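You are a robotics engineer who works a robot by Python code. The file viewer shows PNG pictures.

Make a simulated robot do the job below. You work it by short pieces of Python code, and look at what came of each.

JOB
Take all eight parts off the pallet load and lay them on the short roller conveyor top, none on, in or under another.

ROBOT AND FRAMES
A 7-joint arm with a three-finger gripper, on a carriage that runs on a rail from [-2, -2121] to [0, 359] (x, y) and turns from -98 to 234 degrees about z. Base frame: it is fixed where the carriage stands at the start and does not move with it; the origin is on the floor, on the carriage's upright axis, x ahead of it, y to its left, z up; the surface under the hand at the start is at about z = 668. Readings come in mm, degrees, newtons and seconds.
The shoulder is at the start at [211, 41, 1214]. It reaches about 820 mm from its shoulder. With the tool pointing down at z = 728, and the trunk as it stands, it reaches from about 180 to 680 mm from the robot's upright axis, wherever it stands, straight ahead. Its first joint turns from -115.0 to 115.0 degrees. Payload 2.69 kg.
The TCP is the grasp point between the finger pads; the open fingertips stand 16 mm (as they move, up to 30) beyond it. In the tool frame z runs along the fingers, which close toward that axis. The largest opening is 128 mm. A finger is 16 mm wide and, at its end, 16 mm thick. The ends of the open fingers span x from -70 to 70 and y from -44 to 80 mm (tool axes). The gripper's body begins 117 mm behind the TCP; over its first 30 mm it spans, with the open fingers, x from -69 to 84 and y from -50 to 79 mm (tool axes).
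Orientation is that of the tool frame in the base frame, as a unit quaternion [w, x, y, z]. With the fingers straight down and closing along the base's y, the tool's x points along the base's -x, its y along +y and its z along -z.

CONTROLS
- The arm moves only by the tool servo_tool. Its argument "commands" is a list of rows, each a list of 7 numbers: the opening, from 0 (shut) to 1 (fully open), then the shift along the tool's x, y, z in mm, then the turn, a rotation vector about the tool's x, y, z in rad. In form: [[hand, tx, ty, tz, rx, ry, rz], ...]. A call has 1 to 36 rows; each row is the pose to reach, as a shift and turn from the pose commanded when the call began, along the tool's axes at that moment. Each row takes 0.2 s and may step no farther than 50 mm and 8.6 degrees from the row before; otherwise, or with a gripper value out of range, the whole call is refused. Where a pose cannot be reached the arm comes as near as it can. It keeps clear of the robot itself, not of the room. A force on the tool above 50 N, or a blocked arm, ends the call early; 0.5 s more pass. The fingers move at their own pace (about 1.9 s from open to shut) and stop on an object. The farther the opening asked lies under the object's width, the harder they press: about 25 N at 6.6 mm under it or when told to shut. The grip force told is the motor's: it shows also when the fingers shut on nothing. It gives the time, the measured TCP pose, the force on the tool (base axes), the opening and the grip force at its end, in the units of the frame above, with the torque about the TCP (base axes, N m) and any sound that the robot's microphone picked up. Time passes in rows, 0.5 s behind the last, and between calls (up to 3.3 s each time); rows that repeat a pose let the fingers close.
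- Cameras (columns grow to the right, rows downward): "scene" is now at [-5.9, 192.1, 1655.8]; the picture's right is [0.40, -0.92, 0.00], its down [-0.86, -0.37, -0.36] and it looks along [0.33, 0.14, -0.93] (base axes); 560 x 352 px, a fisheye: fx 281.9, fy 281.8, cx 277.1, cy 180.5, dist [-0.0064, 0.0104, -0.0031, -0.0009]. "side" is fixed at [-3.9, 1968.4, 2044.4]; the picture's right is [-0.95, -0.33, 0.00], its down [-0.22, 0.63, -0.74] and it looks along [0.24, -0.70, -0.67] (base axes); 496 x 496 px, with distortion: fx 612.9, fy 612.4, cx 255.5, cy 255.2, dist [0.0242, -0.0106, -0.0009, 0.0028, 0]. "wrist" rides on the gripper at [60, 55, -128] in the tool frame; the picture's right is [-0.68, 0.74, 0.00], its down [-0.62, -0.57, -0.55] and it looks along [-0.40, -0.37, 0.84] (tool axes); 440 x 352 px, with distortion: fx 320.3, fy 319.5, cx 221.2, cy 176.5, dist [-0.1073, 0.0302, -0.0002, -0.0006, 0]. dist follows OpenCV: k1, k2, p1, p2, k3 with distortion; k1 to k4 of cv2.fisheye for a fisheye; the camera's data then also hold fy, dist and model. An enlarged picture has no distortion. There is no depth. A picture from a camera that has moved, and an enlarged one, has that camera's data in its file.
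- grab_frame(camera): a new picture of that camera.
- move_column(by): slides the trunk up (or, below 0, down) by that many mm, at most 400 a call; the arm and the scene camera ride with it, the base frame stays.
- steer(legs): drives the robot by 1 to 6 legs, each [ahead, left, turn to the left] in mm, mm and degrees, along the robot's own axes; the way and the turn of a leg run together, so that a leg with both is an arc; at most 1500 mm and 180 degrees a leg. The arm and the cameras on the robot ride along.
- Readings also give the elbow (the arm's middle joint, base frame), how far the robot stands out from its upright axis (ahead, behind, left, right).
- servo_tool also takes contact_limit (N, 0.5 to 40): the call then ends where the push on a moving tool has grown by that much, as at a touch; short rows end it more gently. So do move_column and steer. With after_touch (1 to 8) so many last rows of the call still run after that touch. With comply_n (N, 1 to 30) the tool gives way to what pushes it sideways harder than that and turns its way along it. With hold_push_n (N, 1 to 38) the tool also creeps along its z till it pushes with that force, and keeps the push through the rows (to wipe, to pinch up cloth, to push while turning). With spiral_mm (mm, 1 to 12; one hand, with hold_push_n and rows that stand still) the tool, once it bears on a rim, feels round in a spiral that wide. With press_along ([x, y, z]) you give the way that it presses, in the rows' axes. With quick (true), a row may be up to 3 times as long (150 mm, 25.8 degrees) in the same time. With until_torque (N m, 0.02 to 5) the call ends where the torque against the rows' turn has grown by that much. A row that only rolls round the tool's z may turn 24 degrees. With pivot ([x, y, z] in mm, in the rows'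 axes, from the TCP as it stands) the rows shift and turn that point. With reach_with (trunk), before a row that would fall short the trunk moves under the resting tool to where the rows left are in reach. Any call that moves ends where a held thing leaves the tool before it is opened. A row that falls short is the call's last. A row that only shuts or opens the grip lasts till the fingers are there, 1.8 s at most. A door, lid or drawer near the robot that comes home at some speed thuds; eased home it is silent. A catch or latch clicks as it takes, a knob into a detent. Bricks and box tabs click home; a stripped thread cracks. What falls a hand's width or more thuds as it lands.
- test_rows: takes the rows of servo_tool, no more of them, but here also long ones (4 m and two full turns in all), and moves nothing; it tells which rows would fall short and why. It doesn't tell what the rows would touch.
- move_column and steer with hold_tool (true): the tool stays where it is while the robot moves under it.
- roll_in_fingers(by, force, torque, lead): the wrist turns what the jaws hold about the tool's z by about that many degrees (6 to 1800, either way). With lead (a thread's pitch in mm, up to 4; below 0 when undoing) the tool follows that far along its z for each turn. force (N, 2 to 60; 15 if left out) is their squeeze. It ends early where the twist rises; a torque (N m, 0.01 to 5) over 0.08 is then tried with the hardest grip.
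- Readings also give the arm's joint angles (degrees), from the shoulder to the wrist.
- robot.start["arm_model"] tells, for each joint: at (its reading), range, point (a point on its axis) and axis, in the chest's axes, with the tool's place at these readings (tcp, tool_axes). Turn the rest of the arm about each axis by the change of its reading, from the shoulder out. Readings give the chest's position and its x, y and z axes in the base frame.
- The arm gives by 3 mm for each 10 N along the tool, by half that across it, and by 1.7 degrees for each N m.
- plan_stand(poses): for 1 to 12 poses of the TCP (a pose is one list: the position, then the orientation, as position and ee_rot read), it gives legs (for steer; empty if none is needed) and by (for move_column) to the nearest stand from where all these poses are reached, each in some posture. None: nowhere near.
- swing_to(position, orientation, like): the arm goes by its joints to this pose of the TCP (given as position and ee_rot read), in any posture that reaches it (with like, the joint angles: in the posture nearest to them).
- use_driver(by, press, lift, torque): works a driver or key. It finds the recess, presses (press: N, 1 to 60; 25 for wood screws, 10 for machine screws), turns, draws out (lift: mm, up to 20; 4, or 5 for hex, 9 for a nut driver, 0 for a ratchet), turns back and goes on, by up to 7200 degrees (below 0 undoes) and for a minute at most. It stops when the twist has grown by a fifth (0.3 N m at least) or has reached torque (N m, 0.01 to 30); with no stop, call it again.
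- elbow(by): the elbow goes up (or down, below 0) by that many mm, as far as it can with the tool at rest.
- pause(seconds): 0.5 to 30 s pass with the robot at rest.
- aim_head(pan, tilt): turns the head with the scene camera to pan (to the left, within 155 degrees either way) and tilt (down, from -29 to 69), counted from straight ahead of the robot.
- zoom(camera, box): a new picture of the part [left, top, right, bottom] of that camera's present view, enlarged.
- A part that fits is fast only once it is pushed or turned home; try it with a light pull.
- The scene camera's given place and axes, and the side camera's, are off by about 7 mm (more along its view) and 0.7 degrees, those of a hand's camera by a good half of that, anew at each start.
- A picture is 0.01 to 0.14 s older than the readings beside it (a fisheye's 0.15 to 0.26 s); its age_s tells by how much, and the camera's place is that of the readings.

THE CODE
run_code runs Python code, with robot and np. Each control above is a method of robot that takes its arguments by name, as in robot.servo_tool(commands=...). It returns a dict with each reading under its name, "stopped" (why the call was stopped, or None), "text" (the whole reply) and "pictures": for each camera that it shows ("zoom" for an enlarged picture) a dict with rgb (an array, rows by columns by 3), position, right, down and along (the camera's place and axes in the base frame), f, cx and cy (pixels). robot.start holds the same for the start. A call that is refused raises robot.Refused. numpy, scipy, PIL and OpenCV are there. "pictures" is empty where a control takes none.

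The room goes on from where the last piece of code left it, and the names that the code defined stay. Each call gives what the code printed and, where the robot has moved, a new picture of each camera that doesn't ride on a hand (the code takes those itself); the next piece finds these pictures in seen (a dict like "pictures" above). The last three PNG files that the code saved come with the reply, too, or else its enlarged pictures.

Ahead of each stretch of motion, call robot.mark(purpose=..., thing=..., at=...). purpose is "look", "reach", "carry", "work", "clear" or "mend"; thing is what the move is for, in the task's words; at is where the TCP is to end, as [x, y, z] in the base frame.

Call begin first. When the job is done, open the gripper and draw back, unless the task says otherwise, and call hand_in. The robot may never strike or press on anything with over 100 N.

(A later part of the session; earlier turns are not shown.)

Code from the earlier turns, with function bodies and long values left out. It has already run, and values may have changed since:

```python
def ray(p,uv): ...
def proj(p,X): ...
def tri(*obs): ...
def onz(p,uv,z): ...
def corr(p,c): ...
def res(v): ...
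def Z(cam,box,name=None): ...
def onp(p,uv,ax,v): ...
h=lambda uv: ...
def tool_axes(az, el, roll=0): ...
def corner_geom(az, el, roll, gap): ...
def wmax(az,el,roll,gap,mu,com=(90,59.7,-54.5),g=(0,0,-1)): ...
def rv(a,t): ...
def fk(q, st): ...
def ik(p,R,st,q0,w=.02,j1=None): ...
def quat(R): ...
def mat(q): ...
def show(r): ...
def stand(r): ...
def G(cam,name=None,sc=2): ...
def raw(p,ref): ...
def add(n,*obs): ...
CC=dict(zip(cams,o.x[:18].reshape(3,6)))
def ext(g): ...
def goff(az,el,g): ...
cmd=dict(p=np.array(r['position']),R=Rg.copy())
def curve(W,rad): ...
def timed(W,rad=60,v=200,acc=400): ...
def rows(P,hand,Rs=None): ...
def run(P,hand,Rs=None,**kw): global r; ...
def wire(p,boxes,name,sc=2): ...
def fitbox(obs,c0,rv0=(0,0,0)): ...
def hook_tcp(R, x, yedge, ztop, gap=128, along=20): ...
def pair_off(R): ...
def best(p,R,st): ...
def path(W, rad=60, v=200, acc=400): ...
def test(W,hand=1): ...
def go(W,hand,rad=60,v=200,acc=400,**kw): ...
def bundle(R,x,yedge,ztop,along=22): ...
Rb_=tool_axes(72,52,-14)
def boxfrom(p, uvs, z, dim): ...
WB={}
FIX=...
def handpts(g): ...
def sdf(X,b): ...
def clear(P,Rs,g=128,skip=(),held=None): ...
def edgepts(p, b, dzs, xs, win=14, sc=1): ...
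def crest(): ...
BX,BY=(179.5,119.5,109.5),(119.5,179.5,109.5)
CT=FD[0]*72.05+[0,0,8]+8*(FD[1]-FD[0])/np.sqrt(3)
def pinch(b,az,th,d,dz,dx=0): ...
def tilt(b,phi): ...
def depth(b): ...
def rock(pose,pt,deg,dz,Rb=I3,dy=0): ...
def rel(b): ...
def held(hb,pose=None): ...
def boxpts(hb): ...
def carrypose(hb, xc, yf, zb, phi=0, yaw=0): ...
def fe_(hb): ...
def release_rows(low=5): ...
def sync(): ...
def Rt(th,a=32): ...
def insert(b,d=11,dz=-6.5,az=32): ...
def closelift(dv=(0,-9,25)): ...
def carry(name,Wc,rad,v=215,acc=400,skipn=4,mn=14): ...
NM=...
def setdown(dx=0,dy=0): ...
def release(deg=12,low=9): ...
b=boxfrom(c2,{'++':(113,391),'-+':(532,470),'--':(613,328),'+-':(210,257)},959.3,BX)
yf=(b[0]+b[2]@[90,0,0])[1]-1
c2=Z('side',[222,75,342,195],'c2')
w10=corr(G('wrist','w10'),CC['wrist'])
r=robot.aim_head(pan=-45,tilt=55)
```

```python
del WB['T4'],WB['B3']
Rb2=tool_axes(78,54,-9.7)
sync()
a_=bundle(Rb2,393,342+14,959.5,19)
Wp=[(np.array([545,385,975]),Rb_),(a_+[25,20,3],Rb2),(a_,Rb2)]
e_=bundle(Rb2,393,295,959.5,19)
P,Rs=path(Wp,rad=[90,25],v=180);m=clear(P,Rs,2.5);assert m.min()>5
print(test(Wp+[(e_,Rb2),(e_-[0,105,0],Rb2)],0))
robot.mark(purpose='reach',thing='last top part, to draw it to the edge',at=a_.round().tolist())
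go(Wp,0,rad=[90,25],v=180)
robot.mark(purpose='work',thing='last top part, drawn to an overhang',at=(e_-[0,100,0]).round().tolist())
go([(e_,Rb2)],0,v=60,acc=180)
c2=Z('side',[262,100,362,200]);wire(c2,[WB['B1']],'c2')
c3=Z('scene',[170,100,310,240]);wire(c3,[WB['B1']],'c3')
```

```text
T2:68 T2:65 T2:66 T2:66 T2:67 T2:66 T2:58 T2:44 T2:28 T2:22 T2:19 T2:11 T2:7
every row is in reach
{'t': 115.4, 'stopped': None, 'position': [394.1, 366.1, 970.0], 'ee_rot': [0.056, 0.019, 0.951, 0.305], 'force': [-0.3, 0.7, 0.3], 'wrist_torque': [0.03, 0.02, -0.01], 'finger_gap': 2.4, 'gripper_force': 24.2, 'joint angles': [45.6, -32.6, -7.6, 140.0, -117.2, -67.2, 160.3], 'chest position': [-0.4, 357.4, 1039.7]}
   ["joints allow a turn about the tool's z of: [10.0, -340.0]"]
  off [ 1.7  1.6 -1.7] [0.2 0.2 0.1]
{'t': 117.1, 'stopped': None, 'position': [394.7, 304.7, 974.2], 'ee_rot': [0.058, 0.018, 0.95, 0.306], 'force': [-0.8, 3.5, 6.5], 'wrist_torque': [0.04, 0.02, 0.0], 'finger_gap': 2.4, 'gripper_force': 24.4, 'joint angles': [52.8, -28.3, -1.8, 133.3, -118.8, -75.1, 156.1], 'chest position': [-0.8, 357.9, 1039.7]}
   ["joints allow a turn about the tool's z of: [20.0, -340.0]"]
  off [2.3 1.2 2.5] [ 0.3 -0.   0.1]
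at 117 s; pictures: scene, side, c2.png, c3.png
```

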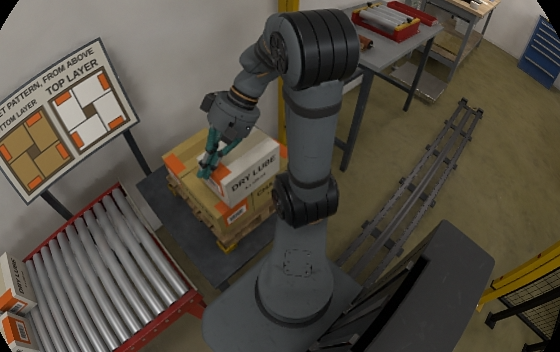

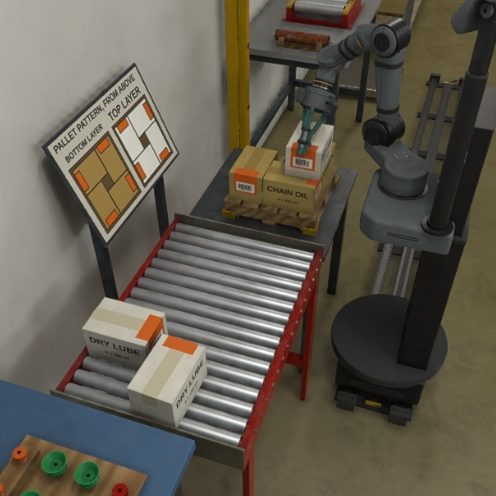

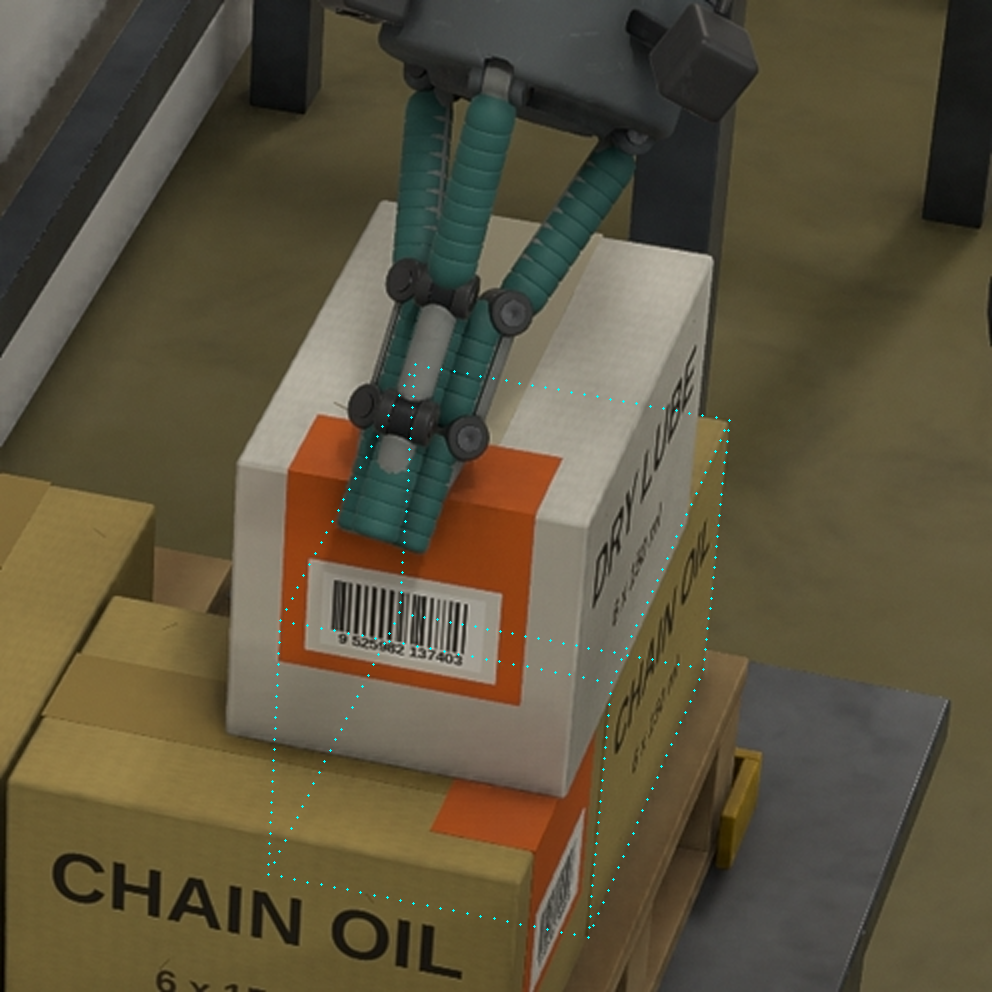

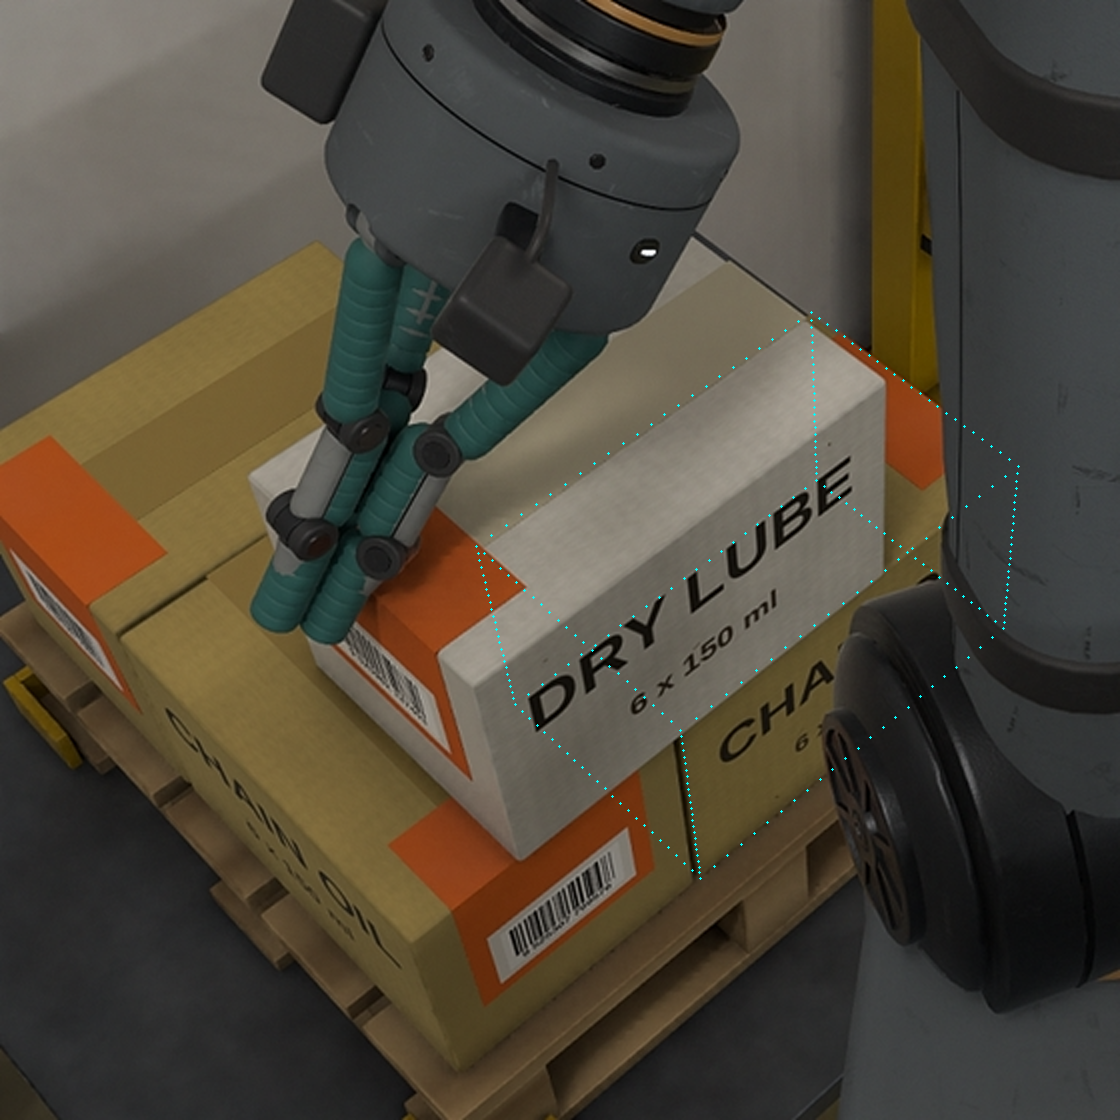

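```python
b=boxfrom(c2,{'++':(238,461),'-+':(587,527),'--':(712,257),'+-':(384,200)},959.3,BY)
go([(cmd['p']+[0,-48,2],Rb2)],0,v=60,acc=180)
c2=Z('side',[262,90,362,190]);wire(c2,[WB['B1']],'c2')
c3=Z('scene',[170,100,310,240]);wire(c3,[WB['B1']],'c3')
```

```text
[332.5 122.8 959.3] yaw -0.1 res 1.0
{'t': 118.7, 'stopped': None, 'position': [392.6, 256.7, 974.9], 'ee_rot': [0.058, 0.018, 0.95, 0.307], 'force': [-0.9, 5.6, 6.3], 'wrist_torque': [0.07, -0.05, -0.03], 'finger_gap': 2.4, 'gripper_force': 25.0, 'joint angles': [57.2, -24.9, 3.0, 127.3, -119.9, -81.2, 153.9], 'chest position': [-0.6, 357.1, 1039.3]}
   ["joints allow a turn about the tool's z of: [20.0, -340.0]"]
  off [0.2 1.2 1.2] [ 0.4 -0.   0.1]
at 119 s; pictures: scene, side, c2.png, c3.png
```

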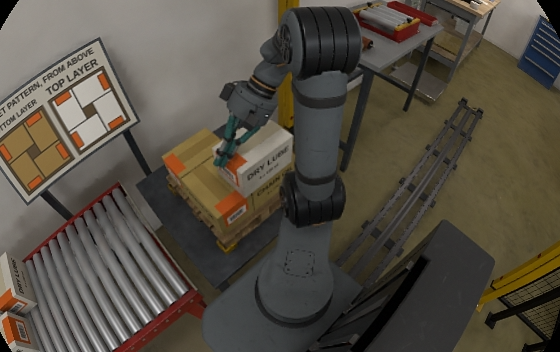

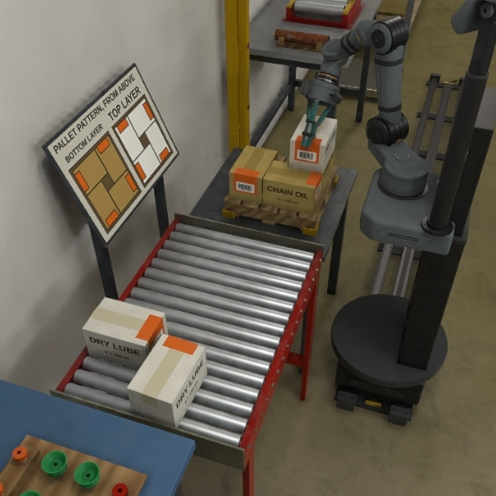

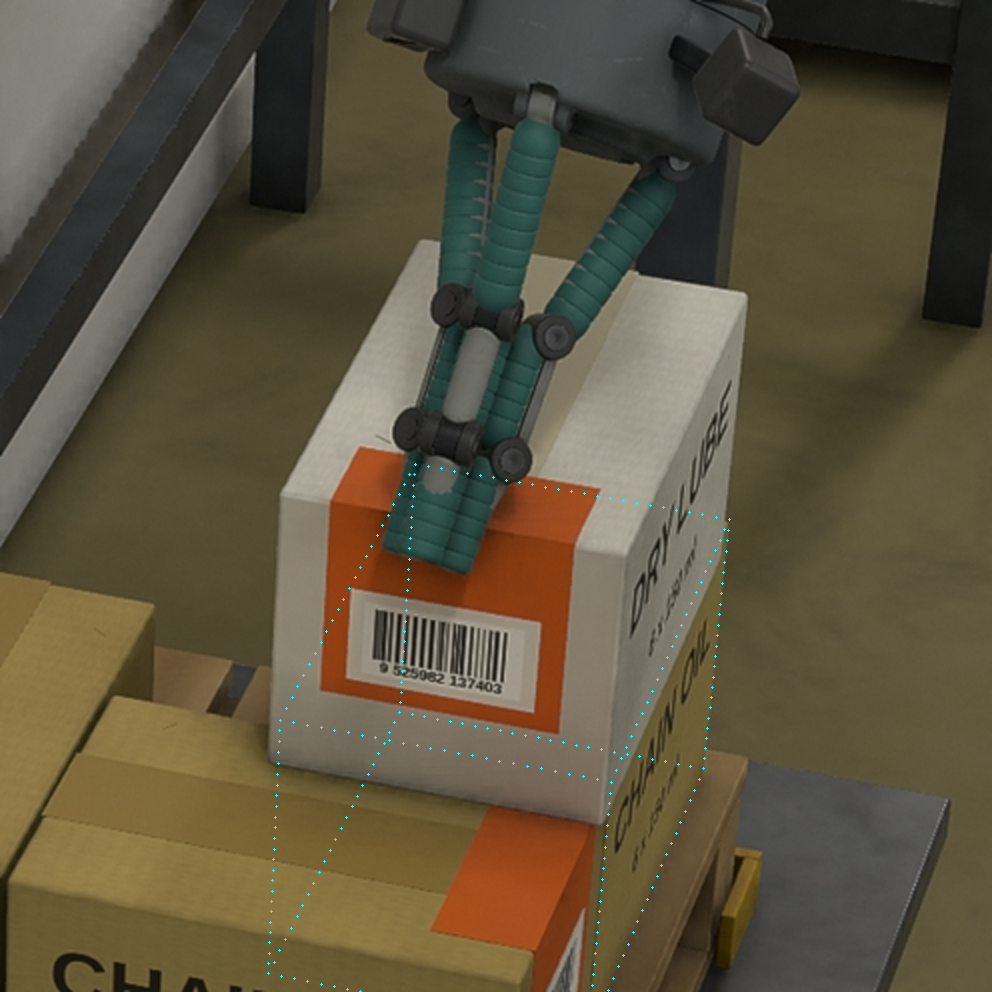

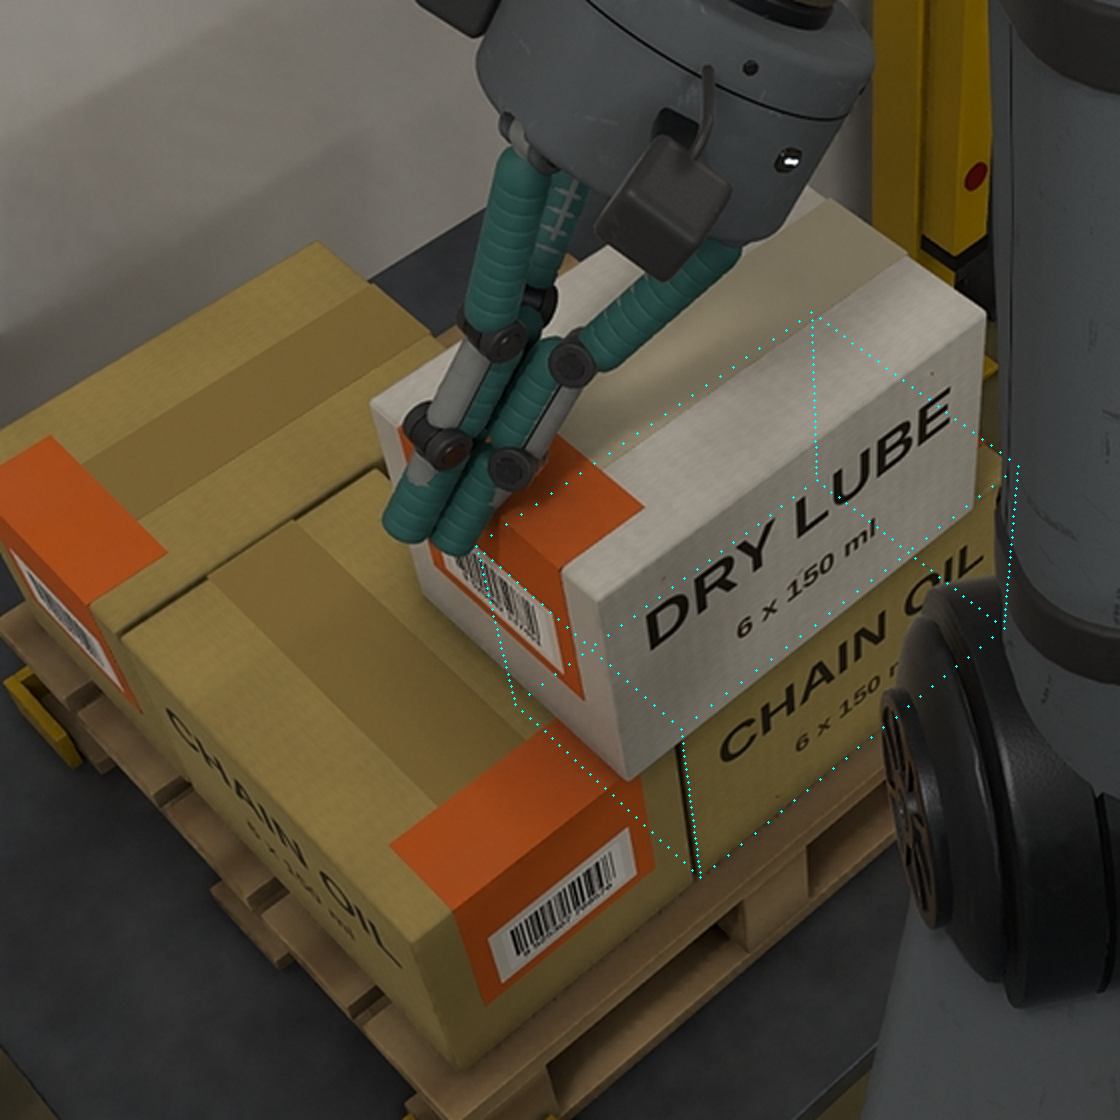

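```python
b=boxfrom(c2,{'++':(280,492),'-+':(627,557),'--':(747,294),'+-':(421,239)},959.3,BY)
yf=(b[0]+b[2]@[60,0,0])[1]-1;print(yf)
go([(cmd['p']+[0,-(yf-24.5),2],Rb2)],0,v=60,acc=180)
c2=Z('side',[262,85,362,185]);wire(c2,[WB['B1']],'c2')
c3=Z('scene',[170,90,310,230]);wire(c3,[WB['B1']],'c3')
```

```text
[331.   77.5 959.3] yaw -0.1 res 1.0
76.42479101236877
{'t': 120.3, 'stopped': None, 'position': [395.4, 204.1, 976.3], 'ee_rot': [0.057, 0.018, 0.95, 0.307], 'force': [-0.9, 5.4, 3.5], 'wrist_torque': [0.11, 0.04, 0.02], 'finger_gap': 2.4, 'gripper_force': 25.1, 'joint angles': [60.5, -21.1, 9.2, 118.6, -121.0, -87.7, 153.3], 'chest position': [-0.4, 357.1, 1039.2]}
   ["joints allow a turn about the tool's z of: [20.0, -340.0]"]
  off [3.  0.5 0.6] [0.4 0.1 0.2]
at 120 s; pictures: scene, side, c2.png, c3.png
```

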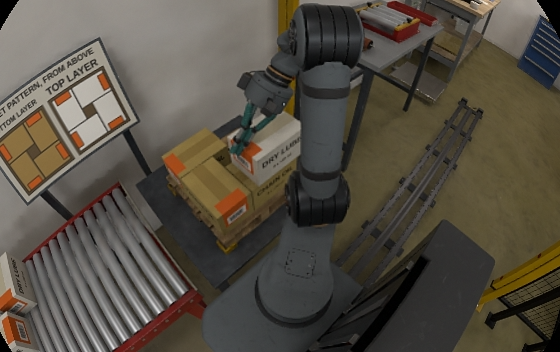

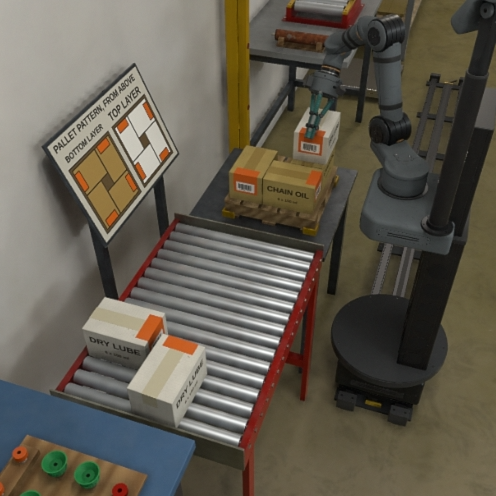

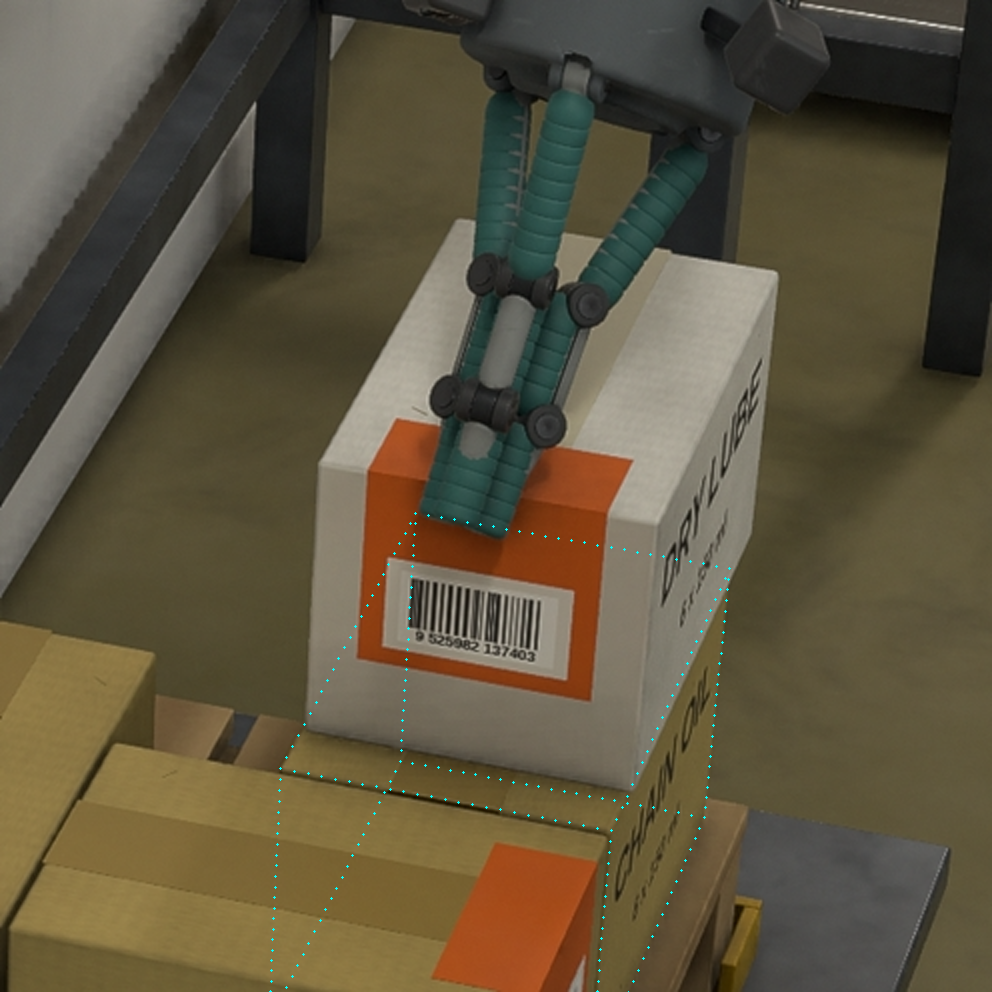

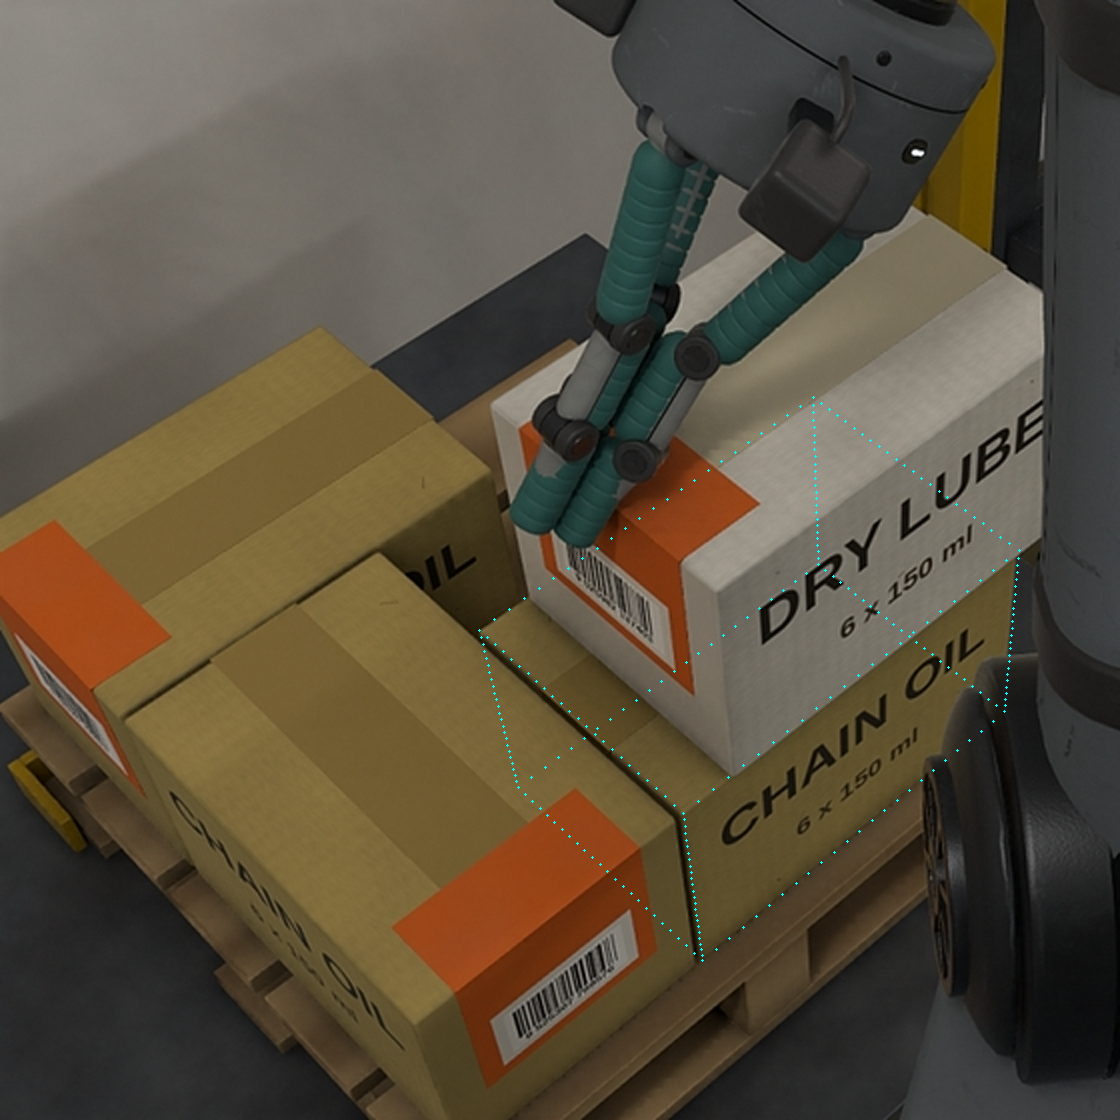

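```python
b=boxfrom(c2,{'++':(319,461),'-+':(659,525),'--':(777,272),'+-':(457,218)},959.3,BY)
b=WB['T2']=(b[0]-[0,1,0],b[1],b[2])
def to_pinch(name,first=(6,14,48),mid=None,d=11,az=32):
    b=WB[name]
    Wp=[(cmd['p']+first,cmd['R'])]+([] if mid is None else [mid])+[pinch(b,az+3,35,25,128),pinch(b,az,13,d,4)]
    rad=[35]+([] if mid is None else [90])+[60]
    P,Rs=path(Wp,rad=rad);m=clear(P,Rs,np.clip((np.arange(len(P))-3)*14,2,128));assert m[2:-4].min()>10
    robot.mark(purpose='reach',thing=NM[name],at=pinch(b,az,0,d,0)[0].round().tolist())
    go(Wp,lambda P:np.where(np.arange(len(P))<4,0,1.),rad=rad);crest()
NM['T2']='last top part'
to_pinch('T2',first=(6,14,62))
w8=corr(G('wrist'),CC['wrist']);wire(w8,[b],'w8')
```

```text
[332.1  24.8 959.3] yaw -0.3 res 1.1
T2:4 T2:25 T2:45 T2:54 T2:51 T2:47 T2:44 T2:40 T2:37 T2:33 T2:30 T2:27 T2:28 T2:28 T2:26 T2:21 T2:15 T2:10 T2:7 T2:4
{'t': 124.6, 'stopped': None, 'position': [408.8, -13.6, 917.8], 'ee_rot': [0.511, 0.114, 0.738, 0.426], 'force': [0.1, 0.2, -0.1], 'wrist_torque': [-0.02, 0.0, 0.02], 'finger_gap': 127.3, 'gripper_force': 0.1, 'joint angles': [82.1, -5.3, 58.1, 103.6, -73.8, -108.1, 100.8], 'chest position': [-0.0, 356.4, 1039.2]}
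   ["joints allow a turn about the tool's z of: [70.0, -270.0]"]
  off [ 0.8 -1.8 -0.3] [-0.2 -0.4  0.1]
crests [396.4  32.7 962.8] [397.    8.  856.8]
at 125 s; pictures: scene, side, w8.png
```

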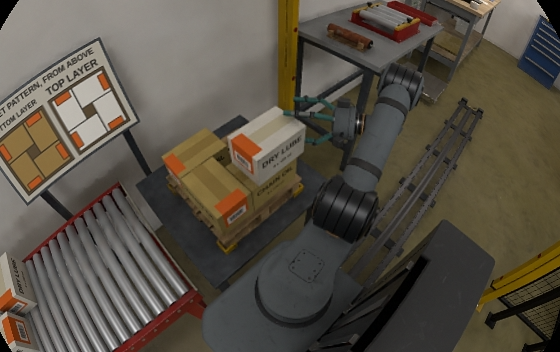

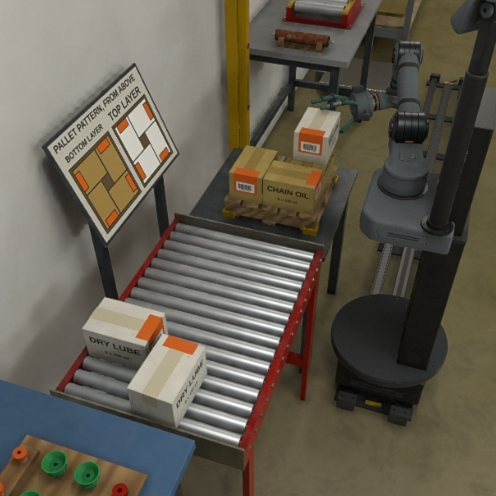

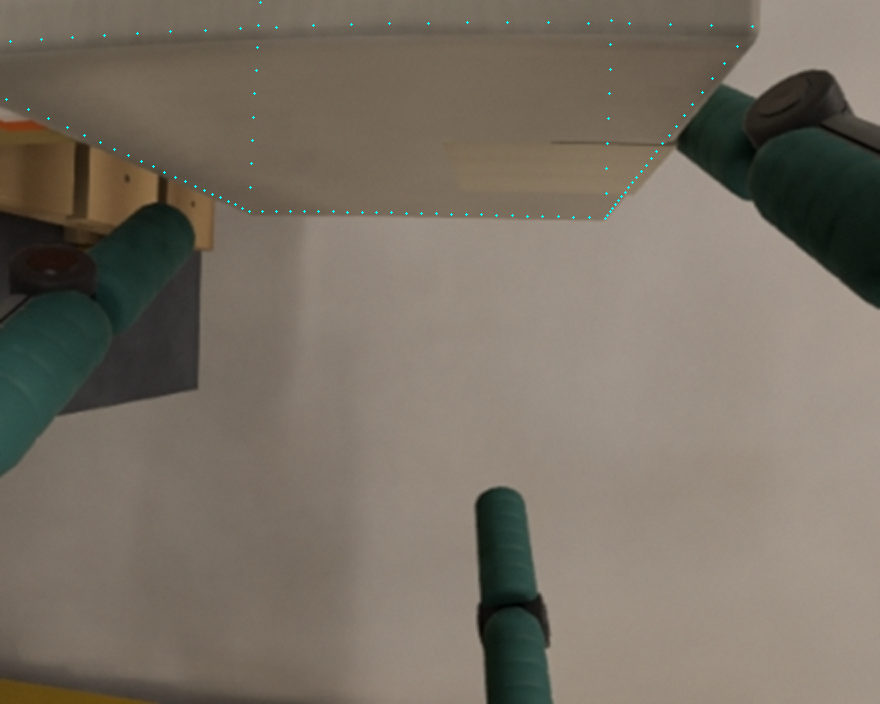

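```python
b=WB['T2']=(b[0]+[0,-.7,.5],b[1],b[2])
insert(b,d=12)
w8=corr(G('wrist'),CC['wrist']);wire(w8,[b],'w8')
c2=Z('side',[272,85,372,185]);wire(c2,[b,WB['B1']],'c2')
```

```text
{'t': 126.7, 'stopped': None, 'position': [409.5, 1.0, 903.8], 'ee_rot': [0.491, 0.174, 0.686, 0.509], 'force': [0.8, -0.7, 7.5], 'wrist_torque': [-0.22, 0.1, 0.0], 'finger_gap': 128.0, 'gripper_force': 2.2, 'joint angles': [81.4, -4.7, 65.9, 102.3, -69.6, -114.5, 109.4], 'chest position': [-1.3, 357.1, 1039.4]}
   ["joints allow a turn about the tool's z of: [60.0, -280.0]"]
  off [1.5 0.9 4.1] [-0.1  0.2  0.1]
crests [397.5  35.6 958.4] [397.2  36.  849.6]
depths [65.3 12.9 -1.4] [  64.9   13.3 -110.2]
at 127 s; pictures: scene, side, w8.png, c2.png
```

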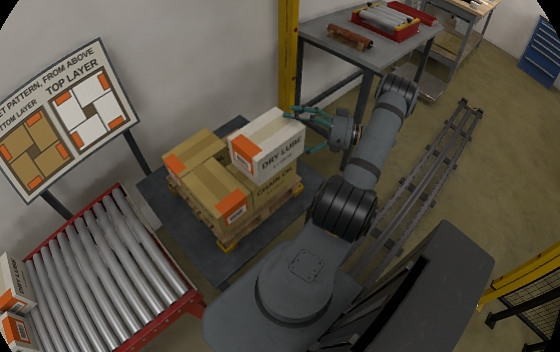

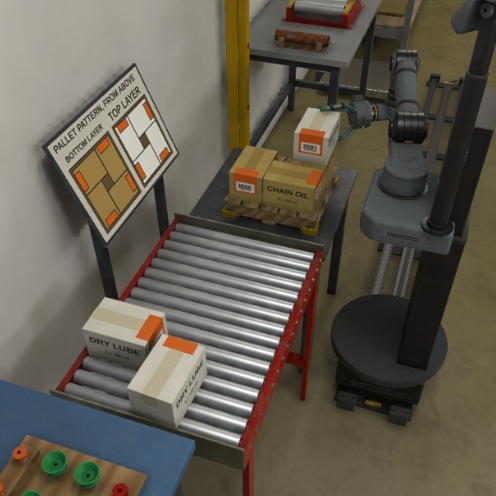

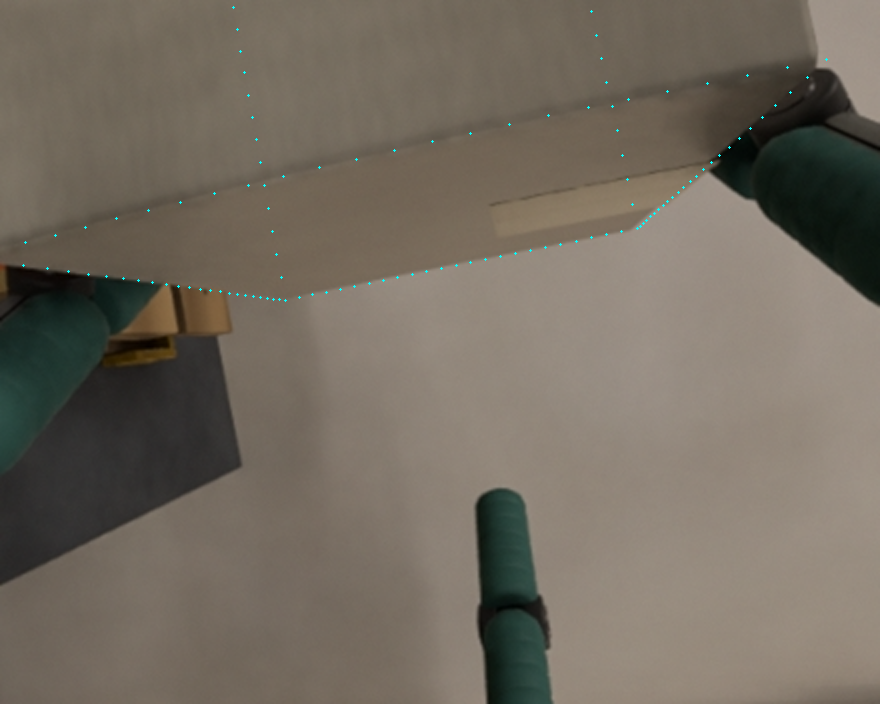

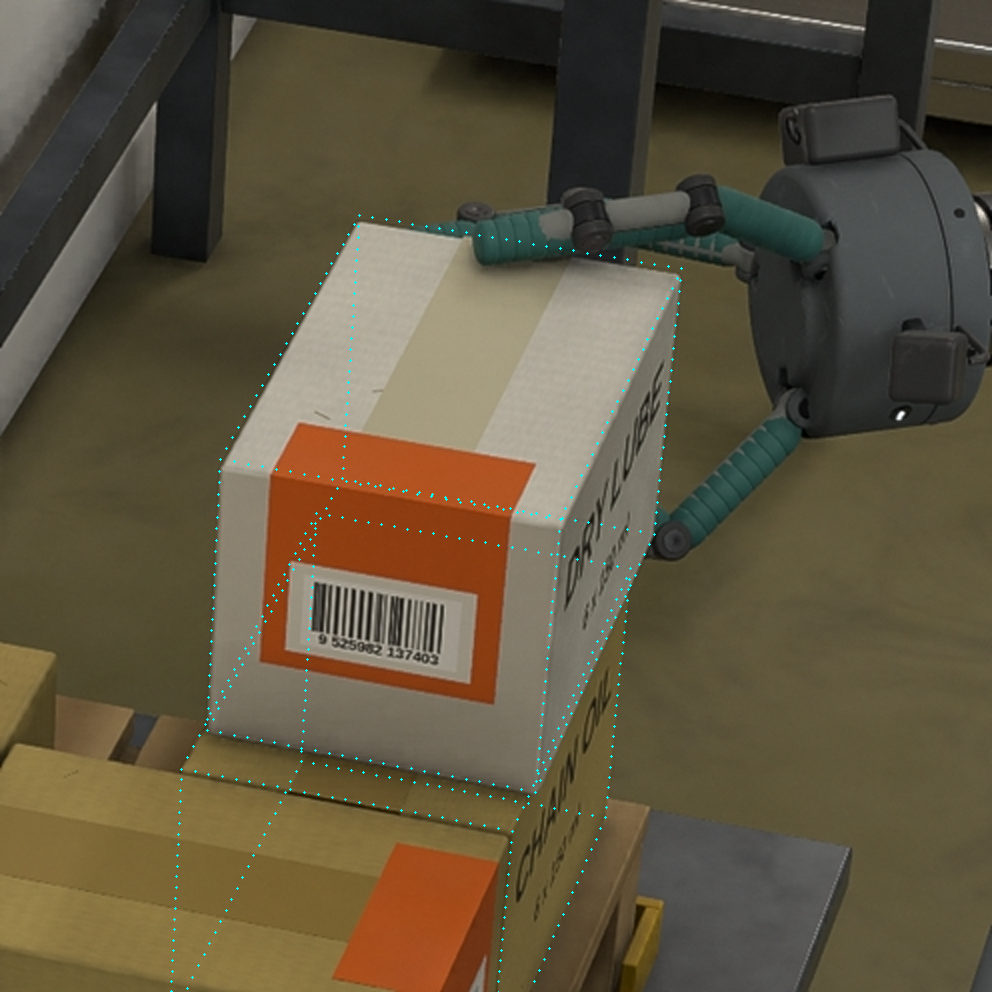

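```python
b=(b[0]+[0,0,-1],b[1],b[2]);HB=rel(b)
robot.mark(purpose='carry',thing=NM['T2'],at=carrypose(HB,347,1073,738,9)[0].round().tolist())
closelift((0,0,25));print(fe_(HB))
assert r['finger_gap']>125 and not r['stopped']
def carry2(name,Wc,rad,v=210,acc=260,skipn=2,mn=14):
    P,Rs=path(Wc,rad=rad,v=v,acc=acc);print(len(P));m=clear(P,Rs,skip=[name],held=boxpts(HB));assert m[skipn:-1].min()>mn and len(P)<=36
    go(Wc,.88,rad=rad,v=v,acc=acc);print(fe_(HB))
Wc=[carrypose(HB,440,45,912,-3),carrypose(HB,655,300,922,-5),carrypose(HB,655,720,915,-3),carrypose(HB,340,1068,878,6)]
carry2('T2',Wc,[60,200,220],v=220,acc=280)
w10=corr(G('wrist'),CC['wrist']);wire(w10,[held(HB)],'w10')
f1=Z('scene',[240,95,380,235],'f1')
c1=Z('side',[100,270,280,450]);wire(c1,[held(HB)],'c1')
```

```text
{'t': 129.5, 'stopped': None, 'position': [408.7, 1.2, 925.6], 'ee_rot': [0.49, 0.175, 0.687, 0.508], 'force': [-0.6, -0.1, -8.2], 'wrist_torque': [-0.92, -0.14, -0.01], 'finger_gap': 127.3, 'gripper_force': 21.2, 'joint angles': [81.3, -4.5, 61.3, 105.2, -69.4, -115.1, 111.4], 'chest position': [0.6, 355.2, 1040.5]}
   ["joints allow a turn about the tool's z of: [60.0, -280.0]"]
  off [0.7 1.1 0.9] [-0.2  0.4  0.1]
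(array([392.2, 202.4, 870.9]), array([-0.1,  0.2, -0.4]))
34
B1:11 B1:11 B1:16 B1:24 B1:26 B1:27 B4:28 B4:27 B4:28 B4:28 B4:28 B4:28 B4:31 B2:38 B2:38 B2:39 B2:43 B2:61 B2:88 sign:117 sign:130 T1:109 T1:81 T1:60 T1:54 T1:51 T3:47 T3:44 T3:41 T3:37 T3:34 T3:37 T3:43 T3:45
{'t': 137.5, 'stopped': None, 'position': [360.0, 1053.8, 956.9], 'ee_rot': [0.496, 0.148, 0.712, 0.473], 'force': [-0.3, 0.6, -8.7], 'wrist_torque': [-0.93, -0.13, -0.01], 'finger_gap': 127.3, 'gripper_force': 21.2, 'joint angles': [-60.4, -30.9, 58.9, 90.9, 90.0, -86.2, 53.4], 'chest position': [-0.1, 357.9, 1038.9]}
   ["joints allow a turn about the tool's z of: [170.0, -230.0]"]
  off [2.2 0.6 3.7] [ 0.1  0.2 -0.1]
(array([ 342.3, 1248.3,  882. ]), array([-5.9,  0.3, -0.1]))
at 137 s; pictures: scene, side, w10.png, f1.png, c1.png
```

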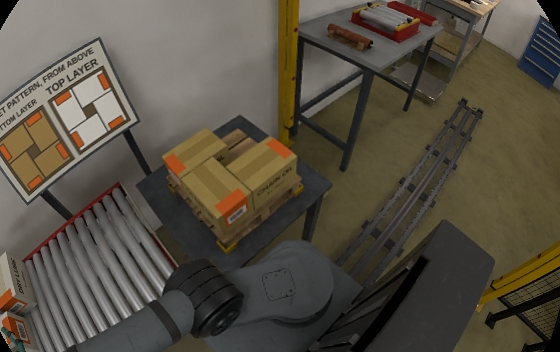

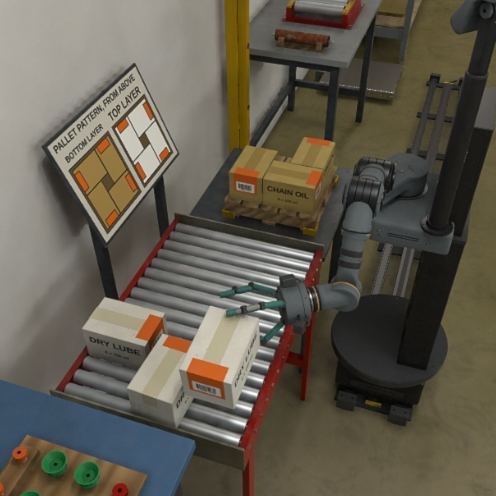

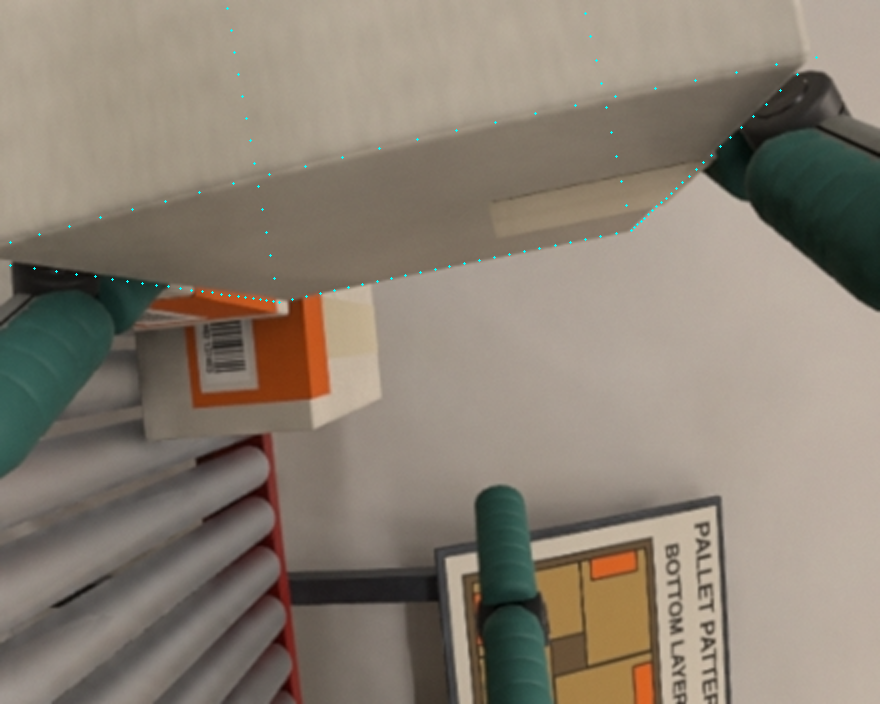

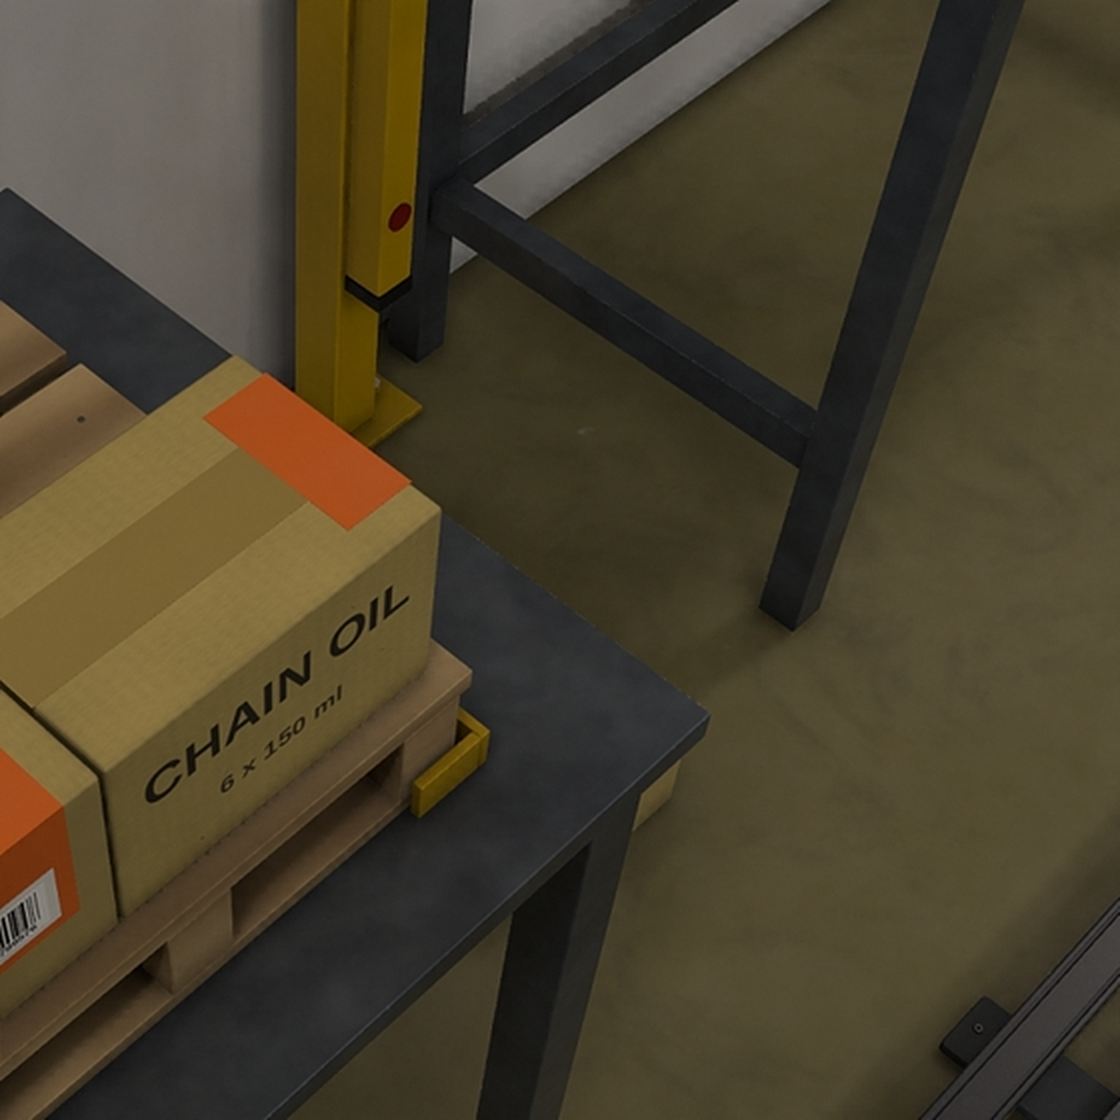

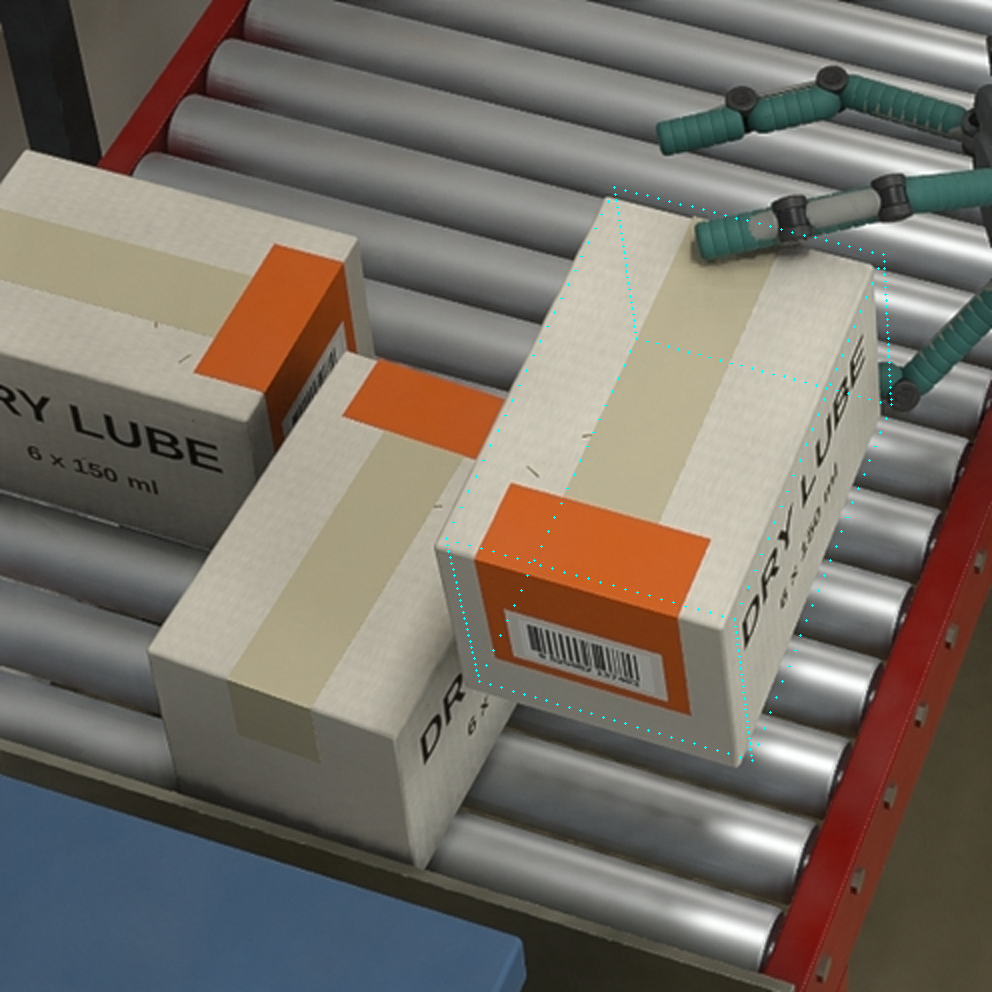

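```python
print('brown',onz(f1,h((668,795)),0),onz(f1,h((635,828)),0))
def place(name,xc,yf,phi,deg,low):
    sync();Wc=[carrypose(HB,xc,yf,749,phi)]
    P,Rs=path(Wc,v=130,acc=250);m=clear(P,Rs,skip=[name],held=boxpts(HB));assert m.min()>5
    go(Wc,.88,v=130,acc=250);f=fe_(HB)[0];print(f)
    setdown(np.clip(xc-f[0],-6,6),np.clip(yf+HB[1][1]-f[1],-6,6))
    assert r['stopped'] and r['finger_gap']>125
    release(deg,low)
def release(deg=15,low=9):
    sync();P0=(cmd['p'],cmd['R'])
    W=[P0,P0]+[rock(P0,CT,deg*k,-low*min(1,k*1.3)) for k in (.1,.25,.4,.55,.68,.78,.86,.93,1)]
    robot.mark(purpose='clear',thing='part set on the conveyor',at=W[-1][0].round().tolist())
    run([p for p,_ in W],1,[R for _,R in W]);crest()
place('T2',347,1070,9.2,16,9)
c1=Z('side',[100,270,280,450],'c1')
w10=corr(G('wrist','w10'),CC['wrist'])
c2=Z('side',[215,125,345,255]);wire(c2,[WB['B1'],WB['B2'],WB['B4'],FIX['pallet']],'c2')
```

```text
brown [ 447.9 -421.8    0. ] [ 446.3 -377.     0. ]
T3:43 T3:34 T3:25 T3:22 T3:21 plate1:18 plate1:15 conv:11
{'t': 139.6, 'stopped': None, 'position': [363.8, 1059.3, 835.2], 'ee_rot': [0.5, 0.131, 0.727, 0.452], 'force': [-0.6, -0.5, -8.5], 'wrist_torque': [-0.92, -0.12, 0.03], 'finger_gap': 127.3, 'gripper_force': 21.6, 'joint angles': [-62.8, -26.9, 78.8, 77.3, 88.0, -86.8, 56.6], 'chest position': [-0.3, 358.0, 1038.9]}
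   ["joints allow a turn about the tool's z of: [160.0, -230.0]"]
  off [-1.  -0.4  0.2] [-0.3  0.2  0.1]
[ 345.4 1248.7  748.4]
{'t': 141.3, 'stopped': "stopped in row 5: the force on the tool changed by as much as was asked; the commanded pose now lies on the row's line, as far along as the tool got", 'position': [366.7, 1061.5, 820.1], 'ee_rot': [0.5, 0.135, 0.722, 0.458], 'force': [1.0, 0.7, -6.4], 'wrist_torque': [-0.63, -0.19, 0.06], 'finger_gap': 127.3, 'gripper_force': 21.5, 'joint angles': [-63.4, -26.1, 82.5, 73.6, 87.7, -87.3, 57.6], 'chest position': [-0.3, 357.9, 1038.9]}
   ["joints allow a turn about the tool's z of: [160.0, -230.0]", "stopped in row 5: the force on the tool changed by as much as was asked; the commanded pose now lies on the row's line, as far along as the tool got"]
(array([ 348.8, 1252.4,  736.5]), array([-8.5,  0. ,  0. ]))
crests [ 354.5 1103.7  869. ] [ 354.1 1088.1  761.3]
{'t': 143.8, 'stopped': None, 'position': [365.8, 1052.9, 833.8], 'ee_rot': [0.513, 0.083, 0.764, 0.382], 'force': [0.8, 2.4, 8.4], 'wrist_torque': [2.3, -0.01, -0.05], 'finger_gap': 128.4, 'gripper_force': 0.4, 'joint angles': [-63.9, -25.2, 74.9, 80.8, 88.6, -80.5, 43.3], 'chest position': [-0.6, 355.7, 1039.7]}
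   ["joints allow a turn about the tool's z of: [180.0, -210.0]"]
  off [-0.9  3.2  9.2] [ 4.3 -0.2 -0.1]
crests [ 353.5 1104.2  873. ] [ 353.5 1067.   770.8]
at 144 s; pictures: scene, side, c1.png, w10.png, c2.png
```

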